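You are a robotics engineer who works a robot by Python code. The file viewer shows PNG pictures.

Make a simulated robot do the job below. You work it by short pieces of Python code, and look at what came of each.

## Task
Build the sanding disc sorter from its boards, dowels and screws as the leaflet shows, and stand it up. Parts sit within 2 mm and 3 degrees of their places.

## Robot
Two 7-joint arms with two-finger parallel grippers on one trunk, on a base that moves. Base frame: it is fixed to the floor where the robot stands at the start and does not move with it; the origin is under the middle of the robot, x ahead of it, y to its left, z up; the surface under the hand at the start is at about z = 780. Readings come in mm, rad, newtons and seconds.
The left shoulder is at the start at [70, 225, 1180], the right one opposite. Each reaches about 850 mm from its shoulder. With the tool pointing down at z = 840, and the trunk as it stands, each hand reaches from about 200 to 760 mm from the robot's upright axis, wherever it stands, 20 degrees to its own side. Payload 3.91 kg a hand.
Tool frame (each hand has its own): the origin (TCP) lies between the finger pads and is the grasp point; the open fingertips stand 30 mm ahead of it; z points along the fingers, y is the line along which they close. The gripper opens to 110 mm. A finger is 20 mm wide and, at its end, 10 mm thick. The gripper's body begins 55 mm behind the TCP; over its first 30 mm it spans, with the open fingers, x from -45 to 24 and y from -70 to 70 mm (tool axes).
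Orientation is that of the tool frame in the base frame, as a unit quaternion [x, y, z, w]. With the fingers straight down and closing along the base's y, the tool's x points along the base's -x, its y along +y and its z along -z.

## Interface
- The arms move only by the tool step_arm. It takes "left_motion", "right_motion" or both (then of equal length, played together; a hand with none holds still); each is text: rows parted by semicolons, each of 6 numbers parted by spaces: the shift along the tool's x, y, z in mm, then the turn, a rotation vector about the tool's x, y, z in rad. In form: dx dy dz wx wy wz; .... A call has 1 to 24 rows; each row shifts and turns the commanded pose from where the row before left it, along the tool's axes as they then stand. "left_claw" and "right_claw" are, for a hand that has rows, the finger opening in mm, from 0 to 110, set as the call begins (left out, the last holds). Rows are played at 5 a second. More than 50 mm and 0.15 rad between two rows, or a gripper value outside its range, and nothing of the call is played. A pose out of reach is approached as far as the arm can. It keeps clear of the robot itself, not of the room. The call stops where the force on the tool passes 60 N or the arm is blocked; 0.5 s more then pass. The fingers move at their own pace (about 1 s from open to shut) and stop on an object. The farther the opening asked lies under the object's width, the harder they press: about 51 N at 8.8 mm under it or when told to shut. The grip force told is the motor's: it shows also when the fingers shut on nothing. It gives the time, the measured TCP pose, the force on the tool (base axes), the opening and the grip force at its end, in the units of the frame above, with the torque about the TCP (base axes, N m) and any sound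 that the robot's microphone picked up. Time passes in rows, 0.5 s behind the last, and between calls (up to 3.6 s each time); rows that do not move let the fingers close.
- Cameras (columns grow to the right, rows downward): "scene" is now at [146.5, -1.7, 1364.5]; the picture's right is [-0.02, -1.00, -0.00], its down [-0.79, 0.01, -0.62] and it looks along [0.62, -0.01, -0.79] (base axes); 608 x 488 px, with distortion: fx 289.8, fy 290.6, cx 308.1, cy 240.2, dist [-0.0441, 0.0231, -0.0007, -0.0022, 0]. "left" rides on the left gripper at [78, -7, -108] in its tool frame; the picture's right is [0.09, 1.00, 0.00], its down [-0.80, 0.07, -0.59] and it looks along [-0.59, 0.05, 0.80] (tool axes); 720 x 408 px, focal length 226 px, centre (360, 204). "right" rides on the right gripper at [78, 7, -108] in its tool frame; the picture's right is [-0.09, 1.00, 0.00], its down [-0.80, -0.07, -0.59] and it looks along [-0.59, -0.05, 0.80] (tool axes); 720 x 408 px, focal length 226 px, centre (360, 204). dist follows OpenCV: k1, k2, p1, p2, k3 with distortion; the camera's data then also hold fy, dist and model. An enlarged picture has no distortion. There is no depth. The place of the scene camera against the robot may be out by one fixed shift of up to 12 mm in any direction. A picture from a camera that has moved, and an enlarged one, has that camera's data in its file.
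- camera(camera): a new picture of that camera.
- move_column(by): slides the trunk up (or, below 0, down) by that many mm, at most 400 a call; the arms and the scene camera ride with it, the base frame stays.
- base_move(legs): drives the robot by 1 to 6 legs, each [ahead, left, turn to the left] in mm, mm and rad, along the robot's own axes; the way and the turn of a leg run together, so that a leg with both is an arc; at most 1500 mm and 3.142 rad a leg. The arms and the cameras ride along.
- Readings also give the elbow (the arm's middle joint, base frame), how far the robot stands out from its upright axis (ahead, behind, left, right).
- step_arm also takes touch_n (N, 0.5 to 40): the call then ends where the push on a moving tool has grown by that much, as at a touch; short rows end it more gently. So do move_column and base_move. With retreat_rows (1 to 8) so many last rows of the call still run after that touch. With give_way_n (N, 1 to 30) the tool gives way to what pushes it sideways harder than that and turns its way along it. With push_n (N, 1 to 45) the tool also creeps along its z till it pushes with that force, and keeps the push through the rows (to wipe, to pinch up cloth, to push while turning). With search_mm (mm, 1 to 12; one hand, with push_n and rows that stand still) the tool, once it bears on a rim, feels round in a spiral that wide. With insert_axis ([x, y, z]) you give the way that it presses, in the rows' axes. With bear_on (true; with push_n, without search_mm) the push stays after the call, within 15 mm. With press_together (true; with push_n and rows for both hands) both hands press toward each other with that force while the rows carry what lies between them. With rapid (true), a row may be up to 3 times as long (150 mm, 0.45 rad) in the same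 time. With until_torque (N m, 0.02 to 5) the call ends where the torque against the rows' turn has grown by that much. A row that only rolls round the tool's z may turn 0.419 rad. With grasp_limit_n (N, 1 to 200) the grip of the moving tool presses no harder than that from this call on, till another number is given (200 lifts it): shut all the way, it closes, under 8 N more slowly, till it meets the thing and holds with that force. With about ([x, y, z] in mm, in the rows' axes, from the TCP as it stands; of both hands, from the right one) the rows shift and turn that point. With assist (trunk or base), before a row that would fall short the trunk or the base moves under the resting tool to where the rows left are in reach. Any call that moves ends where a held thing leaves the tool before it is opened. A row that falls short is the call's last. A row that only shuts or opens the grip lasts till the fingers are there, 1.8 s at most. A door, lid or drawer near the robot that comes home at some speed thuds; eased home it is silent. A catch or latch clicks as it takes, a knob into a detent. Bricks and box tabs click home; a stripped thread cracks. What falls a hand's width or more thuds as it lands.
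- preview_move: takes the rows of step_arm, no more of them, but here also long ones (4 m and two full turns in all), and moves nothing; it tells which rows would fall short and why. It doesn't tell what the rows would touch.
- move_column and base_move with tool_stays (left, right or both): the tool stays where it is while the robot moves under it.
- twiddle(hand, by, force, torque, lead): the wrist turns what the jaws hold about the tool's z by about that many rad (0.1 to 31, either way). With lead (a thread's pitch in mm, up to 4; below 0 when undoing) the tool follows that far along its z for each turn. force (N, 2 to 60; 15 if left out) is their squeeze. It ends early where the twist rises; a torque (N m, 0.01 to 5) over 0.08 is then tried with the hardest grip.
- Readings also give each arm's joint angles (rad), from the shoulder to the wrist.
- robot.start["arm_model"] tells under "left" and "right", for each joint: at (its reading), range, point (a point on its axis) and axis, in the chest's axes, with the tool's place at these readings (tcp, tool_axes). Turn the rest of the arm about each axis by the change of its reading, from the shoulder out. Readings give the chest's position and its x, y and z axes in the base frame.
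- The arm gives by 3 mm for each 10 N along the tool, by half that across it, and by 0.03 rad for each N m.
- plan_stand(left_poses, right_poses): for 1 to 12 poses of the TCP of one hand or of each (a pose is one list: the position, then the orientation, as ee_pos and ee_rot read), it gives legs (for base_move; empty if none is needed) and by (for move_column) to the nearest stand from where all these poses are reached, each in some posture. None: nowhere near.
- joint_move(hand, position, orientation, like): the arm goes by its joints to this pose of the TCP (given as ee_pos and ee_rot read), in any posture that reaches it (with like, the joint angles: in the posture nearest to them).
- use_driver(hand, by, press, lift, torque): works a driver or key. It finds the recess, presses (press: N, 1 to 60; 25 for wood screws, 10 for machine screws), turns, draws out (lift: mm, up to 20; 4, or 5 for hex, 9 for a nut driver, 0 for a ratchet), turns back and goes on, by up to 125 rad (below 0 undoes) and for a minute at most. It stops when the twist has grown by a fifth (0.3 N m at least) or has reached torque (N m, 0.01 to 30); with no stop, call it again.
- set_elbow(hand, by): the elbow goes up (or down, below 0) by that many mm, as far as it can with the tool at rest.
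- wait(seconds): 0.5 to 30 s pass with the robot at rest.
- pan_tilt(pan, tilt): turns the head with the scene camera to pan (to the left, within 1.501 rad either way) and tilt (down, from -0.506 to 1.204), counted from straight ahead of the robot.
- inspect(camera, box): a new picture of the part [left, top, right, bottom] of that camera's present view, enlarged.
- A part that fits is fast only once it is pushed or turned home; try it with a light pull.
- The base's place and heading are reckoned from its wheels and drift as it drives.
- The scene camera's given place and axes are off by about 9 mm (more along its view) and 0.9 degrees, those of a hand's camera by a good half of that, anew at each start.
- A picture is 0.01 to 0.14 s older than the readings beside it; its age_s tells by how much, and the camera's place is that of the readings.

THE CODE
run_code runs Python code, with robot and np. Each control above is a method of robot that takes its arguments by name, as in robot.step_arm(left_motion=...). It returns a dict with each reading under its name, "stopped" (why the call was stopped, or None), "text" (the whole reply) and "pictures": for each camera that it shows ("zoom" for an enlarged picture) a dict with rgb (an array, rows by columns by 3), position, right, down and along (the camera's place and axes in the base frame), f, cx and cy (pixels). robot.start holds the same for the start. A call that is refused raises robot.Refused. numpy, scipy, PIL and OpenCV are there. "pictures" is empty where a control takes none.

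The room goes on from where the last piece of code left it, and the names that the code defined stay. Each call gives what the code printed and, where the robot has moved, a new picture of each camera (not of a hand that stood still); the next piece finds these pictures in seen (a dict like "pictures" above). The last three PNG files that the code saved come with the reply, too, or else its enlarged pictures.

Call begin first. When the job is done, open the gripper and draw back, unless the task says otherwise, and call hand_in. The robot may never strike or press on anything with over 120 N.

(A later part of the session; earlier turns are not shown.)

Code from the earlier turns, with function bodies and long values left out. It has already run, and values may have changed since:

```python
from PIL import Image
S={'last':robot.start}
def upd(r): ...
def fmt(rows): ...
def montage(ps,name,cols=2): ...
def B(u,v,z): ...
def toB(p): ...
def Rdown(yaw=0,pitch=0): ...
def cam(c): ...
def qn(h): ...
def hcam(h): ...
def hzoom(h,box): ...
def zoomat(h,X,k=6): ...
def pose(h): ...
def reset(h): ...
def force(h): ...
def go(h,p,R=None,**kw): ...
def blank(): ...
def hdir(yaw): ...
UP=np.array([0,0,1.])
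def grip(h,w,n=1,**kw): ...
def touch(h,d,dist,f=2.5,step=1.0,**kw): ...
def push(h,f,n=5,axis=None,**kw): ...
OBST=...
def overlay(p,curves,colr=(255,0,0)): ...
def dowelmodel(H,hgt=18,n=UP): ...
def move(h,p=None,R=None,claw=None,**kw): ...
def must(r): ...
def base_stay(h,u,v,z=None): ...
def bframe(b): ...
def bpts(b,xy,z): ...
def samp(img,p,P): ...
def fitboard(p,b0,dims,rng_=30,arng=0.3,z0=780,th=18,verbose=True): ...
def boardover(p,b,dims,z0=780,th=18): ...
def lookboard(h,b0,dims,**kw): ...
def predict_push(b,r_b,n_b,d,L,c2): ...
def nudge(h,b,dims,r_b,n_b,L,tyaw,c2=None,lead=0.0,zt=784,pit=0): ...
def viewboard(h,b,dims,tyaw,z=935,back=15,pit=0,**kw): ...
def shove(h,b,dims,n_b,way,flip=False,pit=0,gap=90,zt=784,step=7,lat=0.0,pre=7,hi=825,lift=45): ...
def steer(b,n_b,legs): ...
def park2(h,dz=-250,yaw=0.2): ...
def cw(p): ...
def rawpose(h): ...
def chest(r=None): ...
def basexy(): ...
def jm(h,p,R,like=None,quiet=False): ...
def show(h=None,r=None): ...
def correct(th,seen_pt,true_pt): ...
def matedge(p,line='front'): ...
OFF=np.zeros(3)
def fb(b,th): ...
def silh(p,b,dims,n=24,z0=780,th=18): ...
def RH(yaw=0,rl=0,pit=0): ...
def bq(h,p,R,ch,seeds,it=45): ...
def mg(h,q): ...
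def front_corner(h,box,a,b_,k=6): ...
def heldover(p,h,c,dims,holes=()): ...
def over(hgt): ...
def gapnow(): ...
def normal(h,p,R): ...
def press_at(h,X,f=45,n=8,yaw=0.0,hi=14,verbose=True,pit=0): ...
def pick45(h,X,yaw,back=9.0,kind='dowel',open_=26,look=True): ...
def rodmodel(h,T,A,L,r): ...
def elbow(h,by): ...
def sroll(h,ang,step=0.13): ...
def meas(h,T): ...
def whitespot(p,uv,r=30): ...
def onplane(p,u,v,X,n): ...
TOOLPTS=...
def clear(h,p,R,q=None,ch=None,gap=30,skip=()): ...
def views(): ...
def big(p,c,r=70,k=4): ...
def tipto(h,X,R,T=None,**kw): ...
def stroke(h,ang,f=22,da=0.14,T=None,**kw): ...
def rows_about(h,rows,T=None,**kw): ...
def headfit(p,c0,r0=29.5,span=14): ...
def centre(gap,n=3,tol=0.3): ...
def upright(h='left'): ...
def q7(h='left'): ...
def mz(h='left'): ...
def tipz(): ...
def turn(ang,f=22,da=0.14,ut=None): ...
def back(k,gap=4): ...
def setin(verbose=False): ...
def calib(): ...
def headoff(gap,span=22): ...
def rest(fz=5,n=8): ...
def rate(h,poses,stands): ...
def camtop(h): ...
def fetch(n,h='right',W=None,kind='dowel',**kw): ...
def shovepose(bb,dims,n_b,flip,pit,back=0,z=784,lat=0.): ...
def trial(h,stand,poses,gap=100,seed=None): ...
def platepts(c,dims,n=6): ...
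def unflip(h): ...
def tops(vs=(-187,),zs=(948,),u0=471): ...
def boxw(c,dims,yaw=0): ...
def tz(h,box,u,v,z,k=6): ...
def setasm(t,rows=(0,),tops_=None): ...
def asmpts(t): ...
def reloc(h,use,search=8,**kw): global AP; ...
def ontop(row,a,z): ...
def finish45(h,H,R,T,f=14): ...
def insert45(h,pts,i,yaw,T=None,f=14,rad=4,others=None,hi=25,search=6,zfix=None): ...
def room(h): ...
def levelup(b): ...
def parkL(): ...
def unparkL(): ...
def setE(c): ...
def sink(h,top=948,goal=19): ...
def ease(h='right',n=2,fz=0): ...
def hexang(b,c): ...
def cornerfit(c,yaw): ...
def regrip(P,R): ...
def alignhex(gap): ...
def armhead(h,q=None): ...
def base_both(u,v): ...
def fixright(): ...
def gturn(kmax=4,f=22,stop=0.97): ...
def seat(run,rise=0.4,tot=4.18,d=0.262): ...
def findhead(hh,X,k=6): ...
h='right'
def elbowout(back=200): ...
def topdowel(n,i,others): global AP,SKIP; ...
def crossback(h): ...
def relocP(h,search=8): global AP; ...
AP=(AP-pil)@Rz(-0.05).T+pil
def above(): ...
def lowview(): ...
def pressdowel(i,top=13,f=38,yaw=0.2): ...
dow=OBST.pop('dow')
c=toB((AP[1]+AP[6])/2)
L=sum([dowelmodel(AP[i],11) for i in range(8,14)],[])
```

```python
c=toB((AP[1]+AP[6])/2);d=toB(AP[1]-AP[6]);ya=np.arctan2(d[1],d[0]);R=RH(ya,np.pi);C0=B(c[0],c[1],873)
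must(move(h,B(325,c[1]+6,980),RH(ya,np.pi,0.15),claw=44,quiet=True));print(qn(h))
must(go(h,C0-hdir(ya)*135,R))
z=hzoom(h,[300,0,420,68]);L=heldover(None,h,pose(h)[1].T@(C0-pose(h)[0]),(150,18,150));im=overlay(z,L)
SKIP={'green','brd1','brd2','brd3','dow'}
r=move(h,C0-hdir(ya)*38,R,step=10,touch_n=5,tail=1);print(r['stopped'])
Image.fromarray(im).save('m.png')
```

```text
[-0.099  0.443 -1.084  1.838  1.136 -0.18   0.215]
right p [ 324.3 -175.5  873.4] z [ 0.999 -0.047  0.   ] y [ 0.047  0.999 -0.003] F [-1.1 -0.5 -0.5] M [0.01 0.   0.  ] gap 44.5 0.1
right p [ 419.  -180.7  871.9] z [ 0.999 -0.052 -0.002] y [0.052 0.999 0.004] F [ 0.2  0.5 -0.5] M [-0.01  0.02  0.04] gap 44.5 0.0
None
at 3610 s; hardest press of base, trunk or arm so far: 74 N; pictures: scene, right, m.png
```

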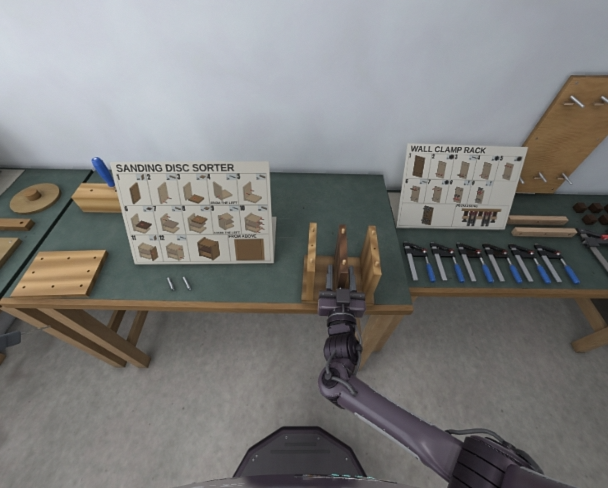

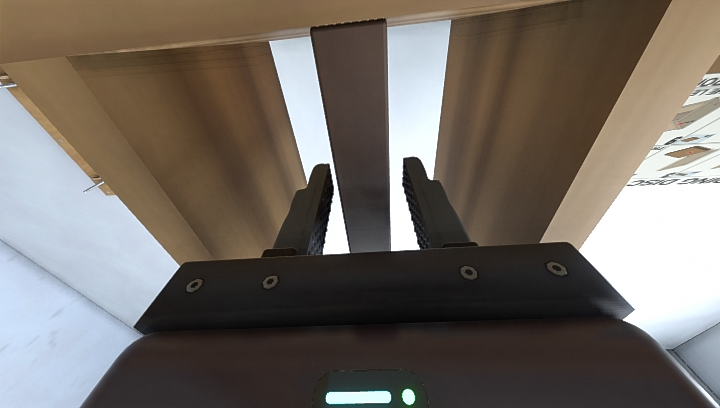

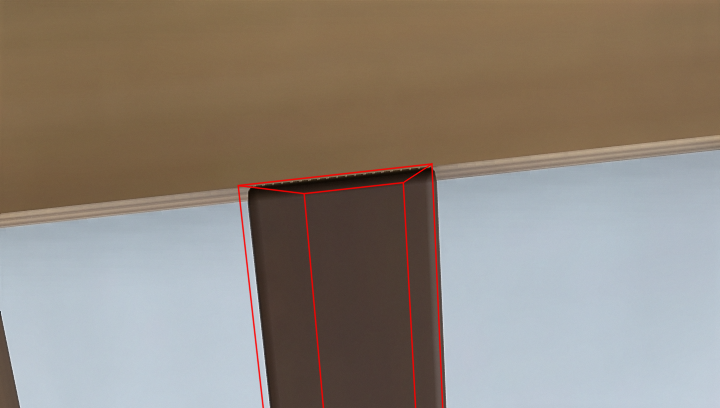

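```python
import inspect as _ins, types
names=[k for k,v in globals().items() if isinstance(v,types.FunctionType)]
out=[]
for k in names:
    try: out.append(k+str(_ins.signature(globals()[k])))
    except Exception as e: out.append(k)
print('; '.join(out))
r=robot.wait(seconds=0.5)
print(r['text'])
a=robot.camera(camera='scene'); b=robot.camera(camera='right')
from PIL import Image
Image.fromarray(a['pictures']['scene']['rgb']).resize((1216,976)).save('s.png')
Image.fromarray(b['pictures']['right']['rgb']).resize((1440,816)).save('r.png')
```

```text
save(p, name); upd(r); pose(h); rows_to(p0, R0, p1, R1, step=45, astep=0.13, n=None); fmt(rows); brief(r, h=None); zoom(cam, box, name=None); montage(ps, name, cols=2); f(P); ray(p, u, v); onz(p, u, v, z); proj(p, X); B(u, v, z); toB(p); Rtool(z, y); Rdown(yaw=0, pitch=0); show(h=None, r=None); extra(r); move(h, p=None, R=None, claw=None, **kw); prev(h, p, R); cam(c); least_squares(fun, x0, jac='2-point', bounds=(-inf, inf), method='trf', ftol=1e-08, xtol=1e-08, gtol=1e-08, x_scale=None, loss='linear', f_scale=1.0, diff_step=None, tr_solver=None, tr_options=None, jac_sparsity=None, max_nfev=None, verbose=0, args=(), kwargs=None, callback=None, workers=None); fk_chest(h, q, pts=False); chest(r=None); fk(h, q, ch=None); bz(p, u, v, z); tri(obs); fk_fast(h, q); ik(h, p, R, q0, ch=None, it=60, centre=0.0); margin(h, q); iks(h, p, R, ch=None, n=12); chs(u, v, z, yaw=0); links(h, q, ch=None); bestq(h, p, R, ch, seeds); qn(h); jm(h, p, R, like=None, quiet=False); col(z); he_from(p, h); fix(p, h); refit(p); hcam(h); hzoom(h, box); hnom(h); zoomat(h, X, k=6); findhole(p, X, rad=4, search=9, nrm=(0, 0, 1), thr=0.68); go(h, p, R=None, **kw); snapcal(h, pts, tag=0); Rz(a); Rx(a); Ry(a); roll(h, ang, claw=None, **kw); movevia(h, p, R,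 sgn=None, **kw); bundle(h, data, pts0, sp=0.8, sa=0.0025, spx=0.0003, fixpts=False); apply_rows(p, R, rows); cmove(h, p=None, R=None, claw=None, step=45, astep=0.13, n=None, tail=0, quiet=False, **kw); toolray(h, u, v); tool_on(h, u, v, ax, val); rawpose(h); reset(h); fuse(h, dist); force(h); basexy(); base_to(u, v, yaw=0, z=None); blank(); findrod(p, X, kind='dowel', search=30, zc=None); rodstr(d); Rtop(yaw, pit=0.7853981633974483); hdir(yaw); grip(h, w, n=1, **kw); touch(h, d, dist, f=2.5, step=1.0, **kw); pick45(h, X, yaw, back=9.0, kind='dowel', open_=26, look=True); locate(h, pts, k=4, search=6, rad=4, nrm=(0, 0, 1), groups=None, verbose=True, dz_sd=0.7); tip(h, T); relax(h, d=array([0., 0., 1.]), fmax=2.0, n=8); push(h, f, n=5, axis=None, **kw); boxpts(lo, hi, s=18); handpts(gap=30); sd_box(P, lo, hi); sd_leaf(P); clear(h, p, R, q=None, ch=None, gap=30, skip=()); check(h, p, R, q0=None, ch=None, gap=30); tcp45(X, yaw, hgt=0, back=9); yaw_of(h); turn_to(h, p, yaw, pit=0, claw=None); pickV(h, X, yaw, kind='dowel', open_=26, pit=0, look=True, hi=60, endwise=False, side=0, fixyaw=False, top=None); layV(h, X, yaw, pit=0, hi=50, open_=20); insert45(h, pts, i, yaw, T=None, f=14, rad=4, others=None, hi=25, search=6, zfix=None); rigid(A, Bq, P); presshome(h, H, yaw=0.3, top=23, f=34, hi=50, n=10); overlay(p, curves, colr=(255, 0, 0)); circ(C, r, n=(0, 0, 1)); dowelmodel(H, hgt=18, n=array([0., 0., 1.])); survey(h, names, k=5); mirror(q); stand_score(h, poses, st, gap=30); best_stand(h, poses, us, vs, zs, yaws=(0,), top=3); plane_of(p, a, b_); RV(yw, pit, top); rel(u, v, dz); _move(h, p=None, R=None, claw=None, step=45, astep=0.13, n=None, tail=0, quiet=False, contact=False, **kw); pathclear(h, p0, R0, p1, R1, gap, rv=None); guard(h, p, R, claw, rv=None); _roll(h, ang, claw=None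, **kw); must(r); PV(X, R, pit); laid(h, n, X, k=5); _base_to(u, v, yaw=0); fetch(n, h='right', W=None, kind='dowel', **kw); findscrew(p, X, search=25); _findrod(p, X, kind='dowel', search=30, zc=None); rodover(p, d); base_stay(h, u, v, z=None); _guard(h, p, R, claw, rv=None); park(h); bundle2(h, data, pts0, model, sp=0.7, sa=0.0013, spx=0.0003); padmodel(h, gap); onvert(p, u, v, X); ydir(yaw); boxlines(h, lo, hi); carry_lay(n, X, tyaw, pit, open_, vb); go_back(); relay(n, X, flip, lay_yaw, pit=0); cy(P, i=0, j=5); slide(h, p1, R1, f=10, step=8, astep=0.06); liftoff(h, d=60); woodmap(p, s=0.8); bframe(b); bpts(b, xy, z); silh(p, b, dims, n=24, z0=780, th=18); samp(img, p, P); fitboard(p, b0, dims, rng_=30, arng=0.3, z0=780, th=18, verbose=True); boardover(p, b, dims, z0=780, th=18); lookboard(h, b0, dims, **kw); predict_push(b, r_b, n_b, d, L, c2); nudge(h, b, dims, r_b, n_b, L, tyaw, c2=None, lead=0.0, zt=784, pit=0); viewboard(h, b, dims, tyaw, z=935, back=15, pit=0, **kw); shove(h, b, dims, n_b, way, flip=False, pit=0, gap=90, zt=784, step=7, lat=0.0, pre=7, hi=825, lift=45); steer(b, n_b, legs); park2(h, dz=-250, yaw=0.2); cw(p); correct(th, seen_pt, true_pt); matedge(p, line='front'); fb(b, th); _silh(p, b, dims, n=24, z0=780, th=18); RH(yaw=0, rl=0, pit=0); bq(h, p, R, ch, seeds, it=45); mg(h, q); front_corner(h, box, a, b_, k=6); heldover(p, h, c, dims, holes=()); over(hgt); gapnow(); press_at(h, X, f=45, n=8, yaw=0.0, hi=14, verbose=True, pit=0); normal(h, p, R); rodmodel(h, T, A, L, r); elbow(h, by); sroll(h, ang, step=0.13); meas(h, T); whitespot(p, uv, r=30); onplane(p, u, v, X, n); views(); big(p, c, r=70, k=4); tipto(h, X, R, T=None, **kw); stroke(h, ang, f=22, da=0.14, T=None, **kw); rows_about(h, rows, T=None, **kw); map_coordinates(input, coordinates, output=None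, order=3, mode='constant', cval=0.0, prefilter=True); gaussian_filter(input, sigma, order=0, output=None, mode='reflect', cval=0.0, truncate=4.0, *, radius=None, axes=None); headfit(p, c0, r0=29.5, span=14); headoff(gap, span=22); centre(gap, n=3, tol=0.3); upright(h='left'); q7(h='left'); mz(h='left'); tipz(); turn(ang, f=22, da=0.14, ut=None); back(k, gap=4); setin(verbose=False); calib(); rest(fz=5, n=8); seat(run, rise=0.4, tot=4.18, d=0.262); rate(h, poses, stands); camtop(h); shovepose(bb, dims, n_b, flip, pit, back=0, z=784, lat=0.0); trial(h, stand, poses, gap=100, seed=None); platepts(c, dims, n=6); unflip(h); tops(vs=(-187,), zs=(948,), u0=471); boxw(c, dims, yaw=0); tz(h, box, u, v, z, k=6); setasm(t, rows=(0,), tops_=None); parkL(); asmpts(t); reloc(h, use, search=8, **kw); ontop(row, a, z); finish45(h, H, R, T, f=14); room(h); levelup(b); unparkL(); setE(c); sink(h, top=948, goal=19); ease(h='right', n=2, fz=0); hexang(b, c); cornerfit(c, yaw); regrip(P, R); alignhex(gap); armhead(h, q=None); base_both(u, v); fixright(); gturn(kmax=4, f=22, stop=0.97); findhead(hh, X, k=6); topdowel(n, i, others); elbowout(back=200); crossback(h); relocP(h, search=8); pressdowel(i, top=13, f=38, yaw=0.2); above(); lowview()
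t: 3610.9
left_ee_pos: [251.1, 362.8, 1065.7]
left_ee_rot: [0.056, 0.954, -0.016, 0.293]
left_contact_force: [-0.3, 0.2, -1.1]
left_mean force: [-0.12, -0.29, -0.8]
left_moment: [-0.03, -0.02, 0.04]
left_finger_gap: 21.2
left_finger_force: 50.6
left_joint angles: [1.784, 2.433, -1.906, 2.307, -0.925, -0.206, 1.422]
left_elbow: [-183.5, 405.3, 1303.7]
right_ee_pos: [362.7, -260.5, 872.0]
right_ee_rot: [0.095, 0.701, -0.092, 0.7]
right_contact_force: [0.3, 0.1, -0.1]
right_mean force: [-0.19, -0.09, -0.27]
right_moment: [0.01, 0.02, -0.02]
right_finger_gap: 44.5
right_finger_force: 0.1
right_joint angles: [0.115, 0.143, -0.965, 1.037, 1.011, 0.169, 0.593]
right_elbow: [-81.8, -315.5, 1056.1]
trunk travel left (down, up): [-847.0, 93.0]
robot x, y, heading: [-136.8, -48.7, -0.217]
stands out: [566.0, 265.0, 537.0, 331.0]
chest position: [-137.3, -44.6, 1351.7]
chest axes: [[0.9773, -0.212, -0.0016], [0.212, 0.9773, -0.0017], [0.0019, 0.0013, 1.0]]
head pan, tilt: [0.002, 0.901]
hardest press of base, trunk or arm so far: 74 N
stops so far: 3, the hardest at 89 N
at 3611 s; hardest press of base, trunk or arm so far: 74 N; pictures: scene, s.png, r.png
```

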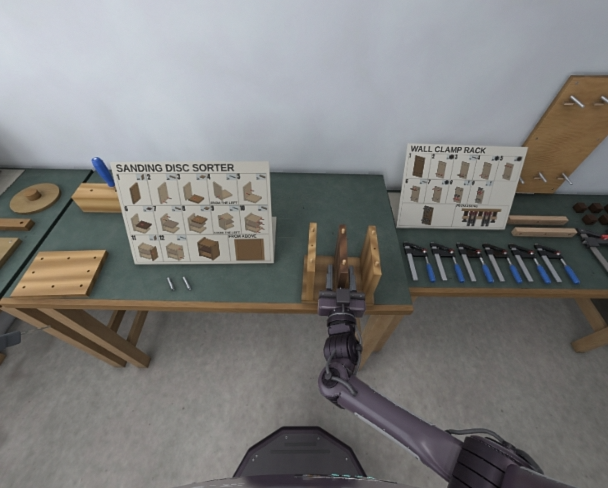

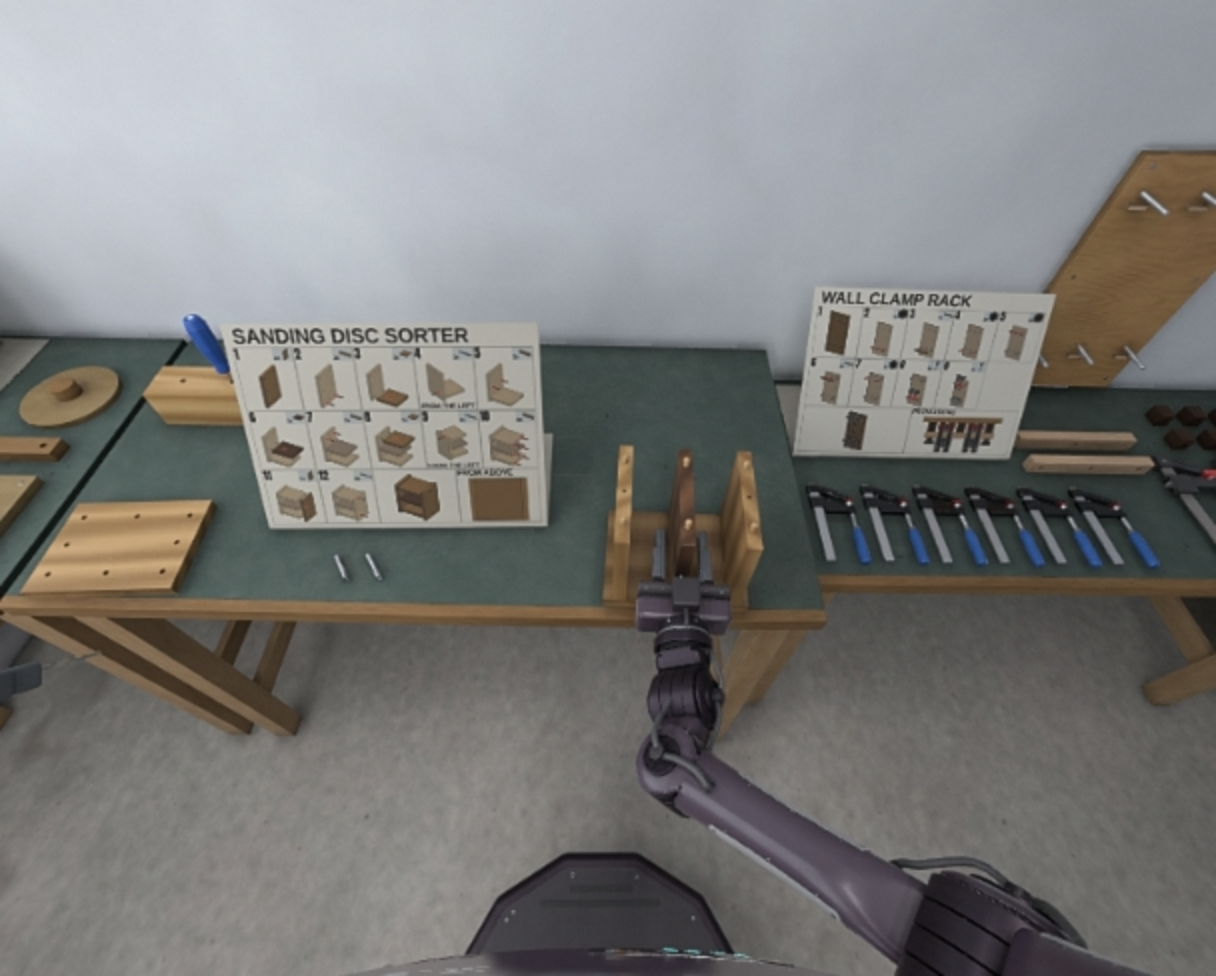

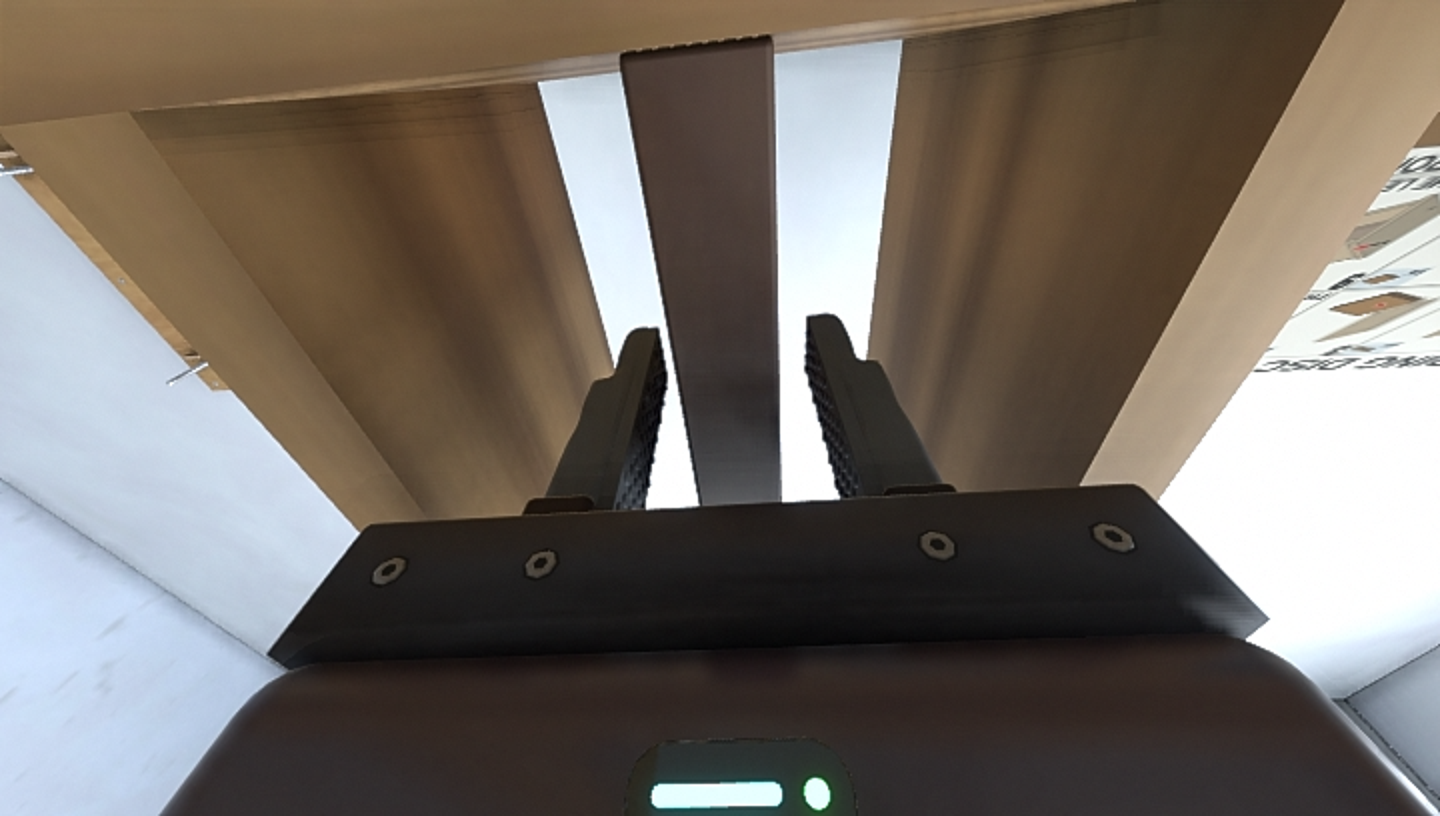

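```python
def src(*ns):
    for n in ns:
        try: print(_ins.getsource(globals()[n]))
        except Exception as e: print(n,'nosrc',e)
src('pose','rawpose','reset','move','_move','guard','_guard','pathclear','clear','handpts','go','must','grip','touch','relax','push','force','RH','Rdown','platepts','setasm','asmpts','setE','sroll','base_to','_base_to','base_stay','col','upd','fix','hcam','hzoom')
print({k:(np.round(v[0]).tolist(),np.round(v[1]).tolist()) if isinstance(v,(tuple,list)) else v for k,v in OBST.items()})
```

```text
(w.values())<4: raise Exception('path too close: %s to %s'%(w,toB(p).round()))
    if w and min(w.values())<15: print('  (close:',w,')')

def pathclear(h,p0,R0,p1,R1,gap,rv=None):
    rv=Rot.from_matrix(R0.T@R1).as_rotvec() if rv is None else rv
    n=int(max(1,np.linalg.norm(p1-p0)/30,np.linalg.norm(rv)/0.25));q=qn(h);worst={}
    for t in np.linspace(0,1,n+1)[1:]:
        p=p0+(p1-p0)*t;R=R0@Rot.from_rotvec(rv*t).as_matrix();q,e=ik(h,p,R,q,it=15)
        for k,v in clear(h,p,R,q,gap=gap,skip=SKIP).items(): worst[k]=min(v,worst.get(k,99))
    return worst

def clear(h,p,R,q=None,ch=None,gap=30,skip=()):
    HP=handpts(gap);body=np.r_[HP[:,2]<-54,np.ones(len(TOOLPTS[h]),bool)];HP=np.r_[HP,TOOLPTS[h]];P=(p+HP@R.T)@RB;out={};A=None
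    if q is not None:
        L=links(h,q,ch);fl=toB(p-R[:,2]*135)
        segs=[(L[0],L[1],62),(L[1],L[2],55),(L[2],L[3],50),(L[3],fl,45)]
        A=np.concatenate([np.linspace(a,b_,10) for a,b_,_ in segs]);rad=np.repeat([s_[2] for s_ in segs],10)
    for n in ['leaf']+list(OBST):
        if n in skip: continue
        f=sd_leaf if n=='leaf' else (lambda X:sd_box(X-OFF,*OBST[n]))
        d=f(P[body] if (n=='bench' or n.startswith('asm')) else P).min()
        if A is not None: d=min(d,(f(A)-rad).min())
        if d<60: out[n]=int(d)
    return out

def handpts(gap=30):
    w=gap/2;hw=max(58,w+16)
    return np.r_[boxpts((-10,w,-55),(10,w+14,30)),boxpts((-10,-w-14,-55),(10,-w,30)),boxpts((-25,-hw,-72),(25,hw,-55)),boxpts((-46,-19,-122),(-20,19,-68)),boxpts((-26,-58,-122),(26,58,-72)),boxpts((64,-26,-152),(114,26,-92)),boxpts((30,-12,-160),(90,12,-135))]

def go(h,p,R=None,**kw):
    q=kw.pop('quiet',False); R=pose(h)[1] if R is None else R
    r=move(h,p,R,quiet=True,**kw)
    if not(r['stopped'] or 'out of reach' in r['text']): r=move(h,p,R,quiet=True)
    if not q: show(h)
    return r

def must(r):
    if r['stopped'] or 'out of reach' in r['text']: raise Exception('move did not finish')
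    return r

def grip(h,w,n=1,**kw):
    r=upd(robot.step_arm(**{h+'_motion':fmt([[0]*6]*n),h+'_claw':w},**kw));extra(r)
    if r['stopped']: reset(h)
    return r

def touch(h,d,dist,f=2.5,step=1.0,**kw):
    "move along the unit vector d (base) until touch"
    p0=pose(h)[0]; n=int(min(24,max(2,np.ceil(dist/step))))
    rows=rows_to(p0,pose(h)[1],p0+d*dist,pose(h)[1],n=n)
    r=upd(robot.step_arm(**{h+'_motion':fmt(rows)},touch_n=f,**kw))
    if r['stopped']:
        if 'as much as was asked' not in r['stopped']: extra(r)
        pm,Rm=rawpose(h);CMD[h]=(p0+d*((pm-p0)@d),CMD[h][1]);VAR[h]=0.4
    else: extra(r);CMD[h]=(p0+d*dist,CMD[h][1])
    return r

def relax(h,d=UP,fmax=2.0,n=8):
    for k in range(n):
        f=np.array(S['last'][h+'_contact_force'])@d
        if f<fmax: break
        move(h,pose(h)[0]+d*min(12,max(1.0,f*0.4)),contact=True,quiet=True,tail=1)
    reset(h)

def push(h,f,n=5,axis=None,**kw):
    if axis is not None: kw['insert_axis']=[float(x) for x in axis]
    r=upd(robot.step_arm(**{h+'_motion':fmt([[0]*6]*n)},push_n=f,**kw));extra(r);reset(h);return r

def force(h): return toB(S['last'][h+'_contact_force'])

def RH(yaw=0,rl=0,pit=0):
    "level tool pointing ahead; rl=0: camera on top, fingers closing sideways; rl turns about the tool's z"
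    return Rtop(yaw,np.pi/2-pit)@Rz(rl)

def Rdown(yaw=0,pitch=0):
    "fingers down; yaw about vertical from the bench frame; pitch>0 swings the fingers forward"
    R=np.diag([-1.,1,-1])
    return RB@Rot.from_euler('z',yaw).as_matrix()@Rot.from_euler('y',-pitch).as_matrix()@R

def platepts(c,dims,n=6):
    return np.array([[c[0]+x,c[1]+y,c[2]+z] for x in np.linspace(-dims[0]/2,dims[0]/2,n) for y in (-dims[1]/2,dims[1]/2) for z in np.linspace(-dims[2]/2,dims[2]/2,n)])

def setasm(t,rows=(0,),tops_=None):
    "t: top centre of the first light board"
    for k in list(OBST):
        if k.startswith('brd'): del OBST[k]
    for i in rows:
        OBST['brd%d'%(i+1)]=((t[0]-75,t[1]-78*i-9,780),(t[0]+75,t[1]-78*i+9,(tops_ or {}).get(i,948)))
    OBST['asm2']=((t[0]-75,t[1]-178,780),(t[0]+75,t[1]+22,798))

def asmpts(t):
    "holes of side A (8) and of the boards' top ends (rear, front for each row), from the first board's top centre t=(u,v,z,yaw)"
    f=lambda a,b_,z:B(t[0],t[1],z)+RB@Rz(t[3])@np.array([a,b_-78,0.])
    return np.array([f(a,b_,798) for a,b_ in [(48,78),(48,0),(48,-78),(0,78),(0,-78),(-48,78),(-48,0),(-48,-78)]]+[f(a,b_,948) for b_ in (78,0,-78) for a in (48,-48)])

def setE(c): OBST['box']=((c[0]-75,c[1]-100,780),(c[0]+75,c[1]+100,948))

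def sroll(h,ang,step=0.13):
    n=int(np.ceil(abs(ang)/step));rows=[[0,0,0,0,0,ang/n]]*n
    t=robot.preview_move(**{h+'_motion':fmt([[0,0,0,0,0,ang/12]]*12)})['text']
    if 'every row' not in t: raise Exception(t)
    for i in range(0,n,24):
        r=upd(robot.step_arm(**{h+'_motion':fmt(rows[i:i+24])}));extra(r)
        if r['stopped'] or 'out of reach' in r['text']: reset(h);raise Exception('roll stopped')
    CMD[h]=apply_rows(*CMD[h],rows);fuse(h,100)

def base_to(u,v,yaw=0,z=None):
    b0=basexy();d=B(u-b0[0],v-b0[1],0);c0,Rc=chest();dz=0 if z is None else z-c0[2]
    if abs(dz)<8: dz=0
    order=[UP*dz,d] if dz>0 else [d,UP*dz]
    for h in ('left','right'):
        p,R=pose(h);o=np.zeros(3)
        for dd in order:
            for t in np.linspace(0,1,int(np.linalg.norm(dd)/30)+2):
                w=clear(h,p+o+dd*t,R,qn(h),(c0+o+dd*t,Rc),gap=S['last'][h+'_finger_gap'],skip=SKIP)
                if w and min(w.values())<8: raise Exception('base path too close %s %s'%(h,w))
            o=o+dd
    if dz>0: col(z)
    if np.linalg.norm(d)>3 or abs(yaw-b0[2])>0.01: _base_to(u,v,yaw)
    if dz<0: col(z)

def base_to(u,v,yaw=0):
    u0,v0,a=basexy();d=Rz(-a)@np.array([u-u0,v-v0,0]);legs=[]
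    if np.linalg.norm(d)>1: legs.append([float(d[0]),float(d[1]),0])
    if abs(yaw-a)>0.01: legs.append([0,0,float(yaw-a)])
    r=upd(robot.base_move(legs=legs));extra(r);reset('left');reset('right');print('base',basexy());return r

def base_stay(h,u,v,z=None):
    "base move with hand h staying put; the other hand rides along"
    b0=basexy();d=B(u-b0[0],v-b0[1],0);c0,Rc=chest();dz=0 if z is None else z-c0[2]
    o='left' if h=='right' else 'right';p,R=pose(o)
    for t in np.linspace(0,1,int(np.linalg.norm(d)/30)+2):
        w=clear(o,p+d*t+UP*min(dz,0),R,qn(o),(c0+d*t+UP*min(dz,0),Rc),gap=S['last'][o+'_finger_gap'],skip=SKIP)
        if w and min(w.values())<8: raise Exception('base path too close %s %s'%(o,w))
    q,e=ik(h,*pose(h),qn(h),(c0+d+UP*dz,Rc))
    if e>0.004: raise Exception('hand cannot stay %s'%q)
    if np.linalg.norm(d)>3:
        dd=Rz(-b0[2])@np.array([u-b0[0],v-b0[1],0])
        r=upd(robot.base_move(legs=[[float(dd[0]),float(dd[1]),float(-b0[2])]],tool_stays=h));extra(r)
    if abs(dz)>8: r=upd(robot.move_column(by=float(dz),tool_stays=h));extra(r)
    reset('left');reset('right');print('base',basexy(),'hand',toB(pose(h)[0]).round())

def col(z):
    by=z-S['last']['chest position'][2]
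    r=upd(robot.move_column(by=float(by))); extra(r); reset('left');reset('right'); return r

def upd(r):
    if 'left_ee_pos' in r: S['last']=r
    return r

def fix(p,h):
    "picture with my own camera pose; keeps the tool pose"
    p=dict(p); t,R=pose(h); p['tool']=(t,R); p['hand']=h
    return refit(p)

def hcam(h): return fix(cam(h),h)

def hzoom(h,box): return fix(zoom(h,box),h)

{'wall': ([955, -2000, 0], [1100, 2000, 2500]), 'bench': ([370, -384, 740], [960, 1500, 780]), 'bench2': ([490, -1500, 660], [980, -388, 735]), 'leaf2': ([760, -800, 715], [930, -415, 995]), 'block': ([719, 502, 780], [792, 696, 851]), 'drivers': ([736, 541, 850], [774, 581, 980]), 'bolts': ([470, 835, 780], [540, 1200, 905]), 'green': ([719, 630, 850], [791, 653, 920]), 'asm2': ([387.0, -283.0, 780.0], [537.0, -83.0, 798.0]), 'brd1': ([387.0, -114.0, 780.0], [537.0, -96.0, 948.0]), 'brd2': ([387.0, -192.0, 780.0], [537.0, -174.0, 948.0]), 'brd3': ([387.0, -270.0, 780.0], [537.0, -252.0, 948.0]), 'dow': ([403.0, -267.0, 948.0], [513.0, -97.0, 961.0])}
at 3611 s; hardest press of base, trunk or arm so far: 74 N; pictures: none, as the robot has not moved
```

```python
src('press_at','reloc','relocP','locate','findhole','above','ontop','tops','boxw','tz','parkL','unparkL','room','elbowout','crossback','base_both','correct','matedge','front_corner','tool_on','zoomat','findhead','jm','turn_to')
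print(AP.shape,np.round([toB(a) for a in AP],1),TOOLPTS['right'].shape,TOOLPTS['left'].shape,OFF)
```

```text
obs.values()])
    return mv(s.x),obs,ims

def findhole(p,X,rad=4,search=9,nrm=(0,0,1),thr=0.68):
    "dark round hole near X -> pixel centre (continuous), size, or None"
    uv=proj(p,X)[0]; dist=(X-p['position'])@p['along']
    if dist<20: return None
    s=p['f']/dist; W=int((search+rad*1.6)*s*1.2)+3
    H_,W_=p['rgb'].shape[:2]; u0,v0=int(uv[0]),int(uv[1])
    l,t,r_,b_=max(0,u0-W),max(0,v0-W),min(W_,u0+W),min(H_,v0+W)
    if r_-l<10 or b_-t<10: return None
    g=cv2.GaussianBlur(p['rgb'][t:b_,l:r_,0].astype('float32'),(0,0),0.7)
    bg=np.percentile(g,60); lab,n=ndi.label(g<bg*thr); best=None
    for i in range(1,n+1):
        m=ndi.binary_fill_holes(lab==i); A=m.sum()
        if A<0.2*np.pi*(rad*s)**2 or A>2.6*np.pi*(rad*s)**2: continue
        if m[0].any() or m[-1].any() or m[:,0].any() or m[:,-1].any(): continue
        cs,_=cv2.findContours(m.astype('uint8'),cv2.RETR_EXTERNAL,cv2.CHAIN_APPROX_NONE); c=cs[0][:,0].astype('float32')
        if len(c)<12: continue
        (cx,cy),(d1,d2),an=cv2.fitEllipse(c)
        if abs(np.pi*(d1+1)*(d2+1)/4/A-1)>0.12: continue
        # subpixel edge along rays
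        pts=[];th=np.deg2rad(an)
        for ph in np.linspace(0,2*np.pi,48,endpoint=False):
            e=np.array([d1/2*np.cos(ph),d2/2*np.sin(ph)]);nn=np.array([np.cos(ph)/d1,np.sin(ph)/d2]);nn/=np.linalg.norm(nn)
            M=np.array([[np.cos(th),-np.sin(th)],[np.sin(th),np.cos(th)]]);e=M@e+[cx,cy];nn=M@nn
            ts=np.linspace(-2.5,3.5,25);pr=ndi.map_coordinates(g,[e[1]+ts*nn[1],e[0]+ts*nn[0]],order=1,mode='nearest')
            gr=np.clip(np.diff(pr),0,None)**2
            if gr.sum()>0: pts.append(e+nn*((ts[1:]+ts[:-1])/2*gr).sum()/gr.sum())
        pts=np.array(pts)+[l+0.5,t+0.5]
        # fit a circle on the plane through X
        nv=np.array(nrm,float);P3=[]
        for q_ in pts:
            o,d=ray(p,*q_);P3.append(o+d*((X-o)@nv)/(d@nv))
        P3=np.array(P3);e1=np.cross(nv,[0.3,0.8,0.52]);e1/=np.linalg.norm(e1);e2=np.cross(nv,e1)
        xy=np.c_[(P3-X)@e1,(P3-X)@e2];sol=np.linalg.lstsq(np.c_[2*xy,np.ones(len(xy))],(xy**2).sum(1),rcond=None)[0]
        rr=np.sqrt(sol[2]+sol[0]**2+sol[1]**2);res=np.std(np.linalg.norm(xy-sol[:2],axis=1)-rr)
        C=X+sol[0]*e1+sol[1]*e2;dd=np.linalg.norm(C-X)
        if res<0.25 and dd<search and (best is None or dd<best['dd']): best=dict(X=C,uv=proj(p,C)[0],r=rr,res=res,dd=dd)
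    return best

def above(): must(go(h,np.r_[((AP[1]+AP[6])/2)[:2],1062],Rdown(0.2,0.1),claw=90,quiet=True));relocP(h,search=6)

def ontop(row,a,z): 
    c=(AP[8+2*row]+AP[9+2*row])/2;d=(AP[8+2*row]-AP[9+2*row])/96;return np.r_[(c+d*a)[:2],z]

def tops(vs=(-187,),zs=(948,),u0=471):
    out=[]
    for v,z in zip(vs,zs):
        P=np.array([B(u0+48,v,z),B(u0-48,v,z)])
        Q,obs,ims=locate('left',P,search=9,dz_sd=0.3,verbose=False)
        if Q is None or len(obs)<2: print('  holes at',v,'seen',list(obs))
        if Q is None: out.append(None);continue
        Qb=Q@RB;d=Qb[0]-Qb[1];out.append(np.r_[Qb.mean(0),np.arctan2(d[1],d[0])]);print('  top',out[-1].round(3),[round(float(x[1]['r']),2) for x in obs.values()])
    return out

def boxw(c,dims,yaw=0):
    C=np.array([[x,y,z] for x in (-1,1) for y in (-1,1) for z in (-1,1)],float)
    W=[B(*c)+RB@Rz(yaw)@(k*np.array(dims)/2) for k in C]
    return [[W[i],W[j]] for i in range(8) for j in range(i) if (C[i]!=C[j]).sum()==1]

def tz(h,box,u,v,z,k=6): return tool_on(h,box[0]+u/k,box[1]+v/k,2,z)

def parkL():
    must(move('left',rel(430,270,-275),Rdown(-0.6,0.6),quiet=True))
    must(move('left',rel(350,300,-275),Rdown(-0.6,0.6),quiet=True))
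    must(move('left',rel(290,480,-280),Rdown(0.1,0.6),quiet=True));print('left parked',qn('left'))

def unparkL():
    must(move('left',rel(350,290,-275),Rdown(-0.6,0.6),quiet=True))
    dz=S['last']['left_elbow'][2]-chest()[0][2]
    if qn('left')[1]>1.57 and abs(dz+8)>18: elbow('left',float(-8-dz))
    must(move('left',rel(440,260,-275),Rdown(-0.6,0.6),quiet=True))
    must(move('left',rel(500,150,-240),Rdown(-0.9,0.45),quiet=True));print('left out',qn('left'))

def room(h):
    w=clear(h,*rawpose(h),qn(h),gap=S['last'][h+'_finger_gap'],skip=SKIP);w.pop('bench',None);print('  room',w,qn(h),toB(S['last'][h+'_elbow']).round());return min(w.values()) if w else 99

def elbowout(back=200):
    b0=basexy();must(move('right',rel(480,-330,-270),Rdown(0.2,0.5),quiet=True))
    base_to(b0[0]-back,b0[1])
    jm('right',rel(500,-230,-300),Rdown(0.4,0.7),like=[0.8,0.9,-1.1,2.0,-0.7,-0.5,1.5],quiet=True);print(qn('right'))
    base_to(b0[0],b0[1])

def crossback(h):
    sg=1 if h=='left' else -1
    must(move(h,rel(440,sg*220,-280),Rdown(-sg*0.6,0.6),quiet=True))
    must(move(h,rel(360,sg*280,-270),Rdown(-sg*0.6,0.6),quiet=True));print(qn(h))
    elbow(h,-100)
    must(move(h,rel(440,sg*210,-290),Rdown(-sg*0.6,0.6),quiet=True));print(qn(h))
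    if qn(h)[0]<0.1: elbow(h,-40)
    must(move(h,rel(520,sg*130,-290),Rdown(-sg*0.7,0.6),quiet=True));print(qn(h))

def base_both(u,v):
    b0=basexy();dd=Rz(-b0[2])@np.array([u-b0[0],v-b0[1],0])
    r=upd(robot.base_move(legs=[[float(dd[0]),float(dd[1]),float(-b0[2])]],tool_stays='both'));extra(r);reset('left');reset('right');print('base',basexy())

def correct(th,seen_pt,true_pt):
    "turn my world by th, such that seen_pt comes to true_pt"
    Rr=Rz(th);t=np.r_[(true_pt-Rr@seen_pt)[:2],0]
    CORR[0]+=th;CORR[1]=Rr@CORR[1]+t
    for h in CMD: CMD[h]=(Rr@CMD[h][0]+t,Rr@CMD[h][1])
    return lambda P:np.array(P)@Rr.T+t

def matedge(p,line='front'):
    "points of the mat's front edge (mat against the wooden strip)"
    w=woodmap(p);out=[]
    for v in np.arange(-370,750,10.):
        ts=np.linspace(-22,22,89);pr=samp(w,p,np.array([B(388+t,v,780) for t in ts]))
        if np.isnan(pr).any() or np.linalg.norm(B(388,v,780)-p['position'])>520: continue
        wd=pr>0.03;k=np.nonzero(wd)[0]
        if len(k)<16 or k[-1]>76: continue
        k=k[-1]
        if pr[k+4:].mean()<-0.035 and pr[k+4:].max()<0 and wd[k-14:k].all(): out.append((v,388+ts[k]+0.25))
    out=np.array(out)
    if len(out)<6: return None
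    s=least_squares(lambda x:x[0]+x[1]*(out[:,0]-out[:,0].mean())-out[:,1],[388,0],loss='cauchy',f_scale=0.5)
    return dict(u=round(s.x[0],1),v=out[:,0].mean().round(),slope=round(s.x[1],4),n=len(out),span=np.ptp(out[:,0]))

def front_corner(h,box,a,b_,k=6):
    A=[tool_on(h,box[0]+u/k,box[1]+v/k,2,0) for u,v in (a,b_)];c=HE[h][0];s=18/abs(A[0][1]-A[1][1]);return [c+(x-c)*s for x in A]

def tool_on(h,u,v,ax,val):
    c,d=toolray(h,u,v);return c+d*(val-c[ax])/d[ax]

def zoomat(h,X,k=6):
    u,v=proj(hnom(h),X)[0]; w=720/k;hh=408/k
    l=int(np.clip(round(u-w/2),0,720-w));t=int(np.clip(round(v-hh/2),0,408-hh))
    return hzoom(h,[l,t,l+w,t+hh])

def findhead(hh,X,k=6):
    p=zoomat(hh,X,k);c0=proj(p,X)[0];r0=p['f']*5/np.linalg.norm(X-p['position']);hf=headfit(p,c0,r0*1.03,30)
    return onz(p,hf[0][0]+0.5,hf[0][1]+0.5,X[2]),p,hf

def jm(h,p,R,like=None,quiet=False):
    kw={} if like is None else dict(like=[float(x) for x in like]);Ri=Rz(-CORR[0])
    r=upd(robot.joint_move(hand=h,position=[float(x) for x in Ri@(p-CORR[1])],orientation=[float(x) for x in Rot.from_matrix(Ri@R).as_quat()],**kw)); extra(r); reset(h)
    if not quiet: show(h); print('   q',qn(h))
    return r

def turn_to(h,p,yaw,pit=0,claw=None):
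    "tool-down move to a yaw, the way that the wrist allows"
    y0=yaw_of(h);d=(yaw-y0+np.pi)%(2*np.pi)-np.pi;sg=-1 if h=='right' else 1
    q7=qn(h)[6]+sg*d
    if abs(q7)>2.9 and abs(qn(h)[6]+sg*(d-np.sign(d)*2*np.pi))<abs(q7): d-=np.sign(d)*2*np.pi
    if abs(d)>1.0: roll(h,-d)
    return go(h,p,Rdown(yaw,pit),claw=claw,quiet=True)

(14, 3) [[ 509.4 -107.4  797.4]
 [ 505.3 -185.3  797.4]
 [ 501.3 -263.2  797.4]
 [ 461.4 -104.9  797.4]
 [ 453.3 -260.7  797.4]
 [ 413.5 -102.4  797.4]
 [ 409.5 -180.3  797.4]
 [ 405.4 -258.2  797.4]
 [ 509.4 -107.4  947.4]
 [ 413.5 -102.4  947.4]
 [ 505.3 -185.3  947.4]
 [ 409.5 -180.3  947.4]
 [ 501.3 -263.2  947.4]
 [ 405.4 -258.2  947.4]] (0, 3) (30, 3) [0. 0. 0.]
at 3611 s; hardest press of base, trunk or arm so far: 74 N; pictures: none, as the robot has not moved
```

```python
h='right'
p0,R0=pose(h)
must(move(h,p0+R0[:,1]*0.5,quiet=True))
grip(h,0,n=4);print('gap',S['last'][h+'_finger_gap'],'F',force(h).round(1))
for k in [k for k in OBST if k.startswith(('brd','asm','dow'))]: del OBST[k]
SKIP={'green'}
TOOLPTS['right']=np.zeros((0,3))
must(move(h,pose(h)[0]+UP*20,step=5,quiet=True,tail=2));print('lifted F',force(h).round(1),S['last'][h+'_moment'])
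im1=hcam(h)['rgb']
must(go(h,B(440,-190,892),RH(0,np.pi),step=8,astep=0.02,quiet=True));show(h)
robot.wait(seconds=0.5)
im2=hcam(h)['rgb']
Image.fromarray(np.vstack([im1,im2])).save('a.png')
```

```text
gap 17.7 F [ 0.5 -1.1  1.2]
lifted F [ -0.2   0.5 -12.1] [0.14, 0.49, 0.01]
right p [ 439.6 -188.9  891.7] z [ 1.    -0.006  0.003] y [0.006 1.    0.002] F [  0.8  -0.5 -12.1] M [-0.    0.49 -0.01] gap 17.9 50.9
at 3617 s; hardest press of base, trunk or arm so far: 74 N; pictures: scene, right, a.png
```

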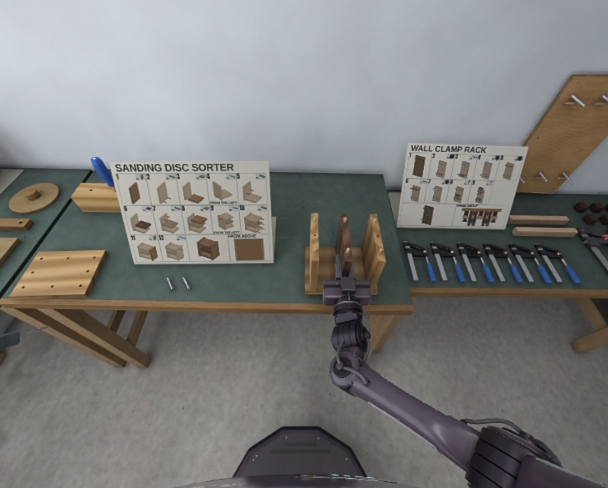

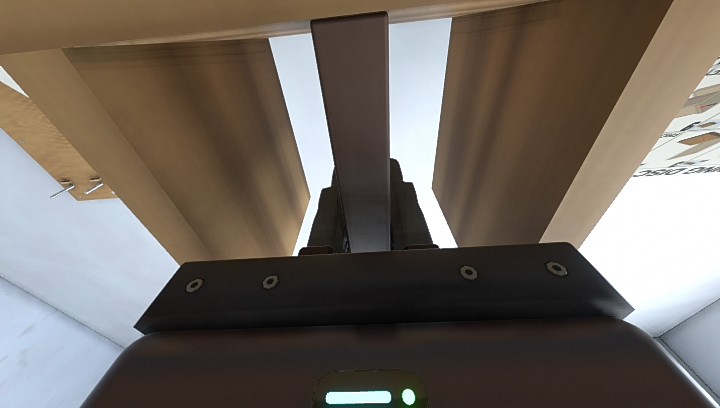

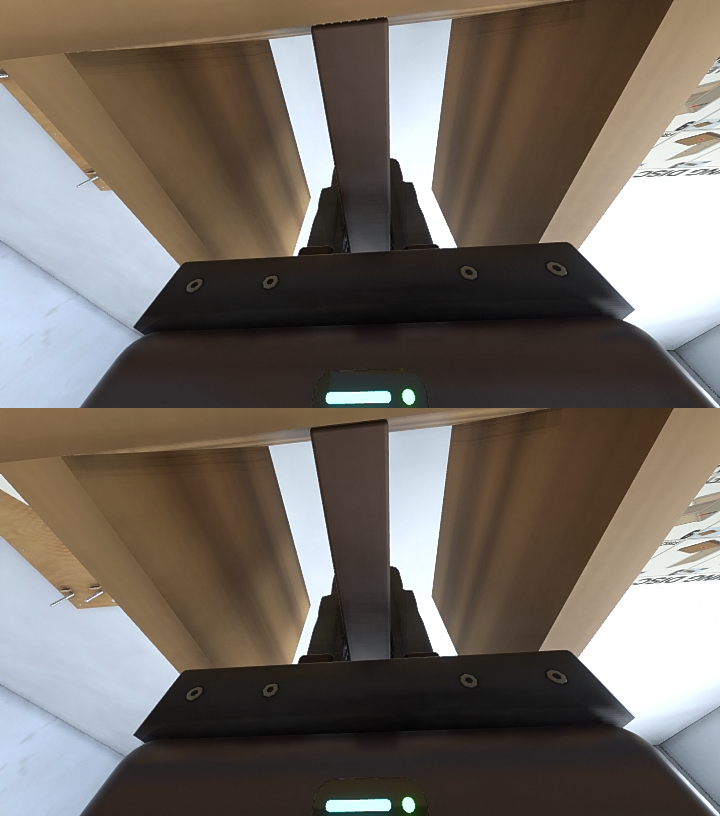

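```python
must(move(h,pose(h)[0]-UP*12,step=4,quiet=True))
r=touch(h,-UP,14,f=4);print(r['stopped'],toB(pose(h)[0]).round(1),force(h).round(1))
for k in range(6):
    if force(h)[2]>-2: break
    move(h,pose(h)[0]-UP*1.0,contact=True,quiet=True,tail=2);print(toB(pose(h)[0]).round(1),force(h).round(1),S['last'][h+'_moment'])
pc,Rc=rawpose(h)
grip(h,44,n=3);print(force(h).round(1))
must(move(h,pose(h)[0]-pose(h)[1][:,2]*105,step=20,quiet=True,touch_n=6));show(h)
cW=toB(pc+Rc[:,2]*38);print(cW)
AP=asmpts([cW[0],cW[1]+78,948,0]);setasm([cW[0],cW[1]+78],rows=(0,1,2))
OBST['dow']=((cW[0]-54,cW[1]-84,948),(cW[0]+54,cW[1]+84,961))
```

```text
stopped in row 7 (right hand): the force on the tool changed by as much as was asked; the commanded pose now lies on the row's line, as far along as the tool got [ 439.9 -189.4  873.7] [ 2.7 -0.4 -7.1]
[ 439.9 -189.4  872.7] [ 1.9  0.3 -6.2] [0.11, -0.02, -0.14]
[ 439.9 -189.4  871.7] [ 0.4 -0.4  1.7] [0.16, 0.82, 0.6]
[-0.7  0.8 -0.2]
right p [ 332.3 -189.   873.3] z [ 1.    -0.003  0.   ] y [ 0.003  1.    -0.001] F [-0.5 -0.2  0.1] M [ 0.01 -0.05 -0.01] gap 43.7 0.0
[ 477.428 -191.885  876.453]
at 3628 s; hardest press of base, trunk or arm so far: 74 N; pictures: scene, right
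```

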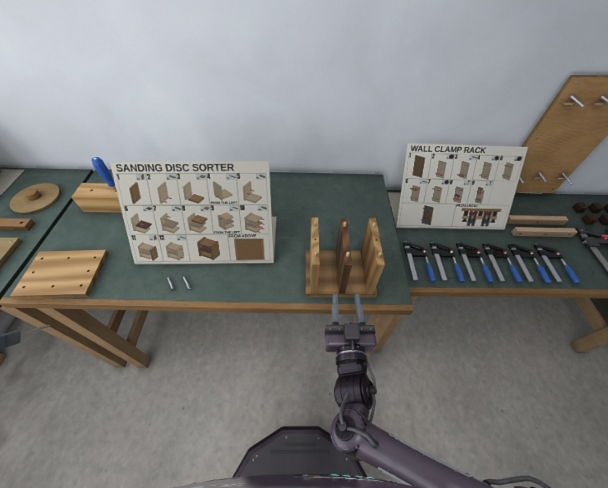

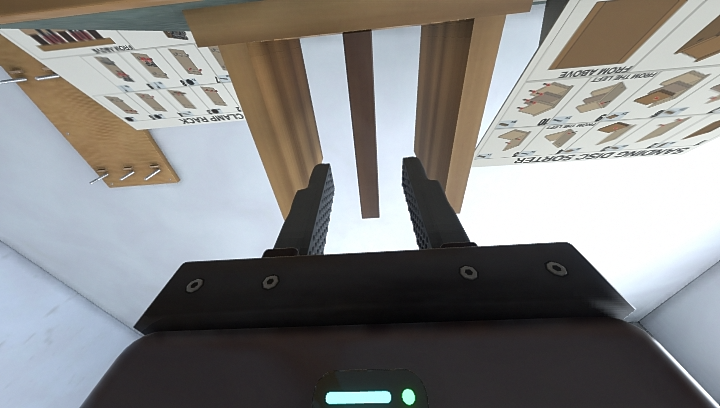

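```python
print(basexy(),qn('right'))
upd(robot.pan_tilt(pan=1.25,tilt=0.7));p1=cam('scene')
upd(robot.pan_tilt(pan=0.7,tilt=0.8));p2=cam('scene')
upd(robot.pan_tilt(pan=0,tilt=0.9))
Image.fromarray(np.hstack([p1['rgb'],p2['rgb']])).resize((1824,732)).save('a.png')
for a in (np.pi,-np.pi):
    print(a,robot.preview_move(right_motion=fmt([[0,0,0,0,0,a/12]]*12))['text'][:300])
```

```text
[-113.904  -79.501   -0.004] [-0.052  0.295 -1.058  1.265  1.11   0.192  0.567]
3.141592653589793 every row is in reach
-3.141592653589793 every row is in reach
at 3633 s; hardest press of base, trunk or arm so far: 74 N; pictures: scene, a.png
```

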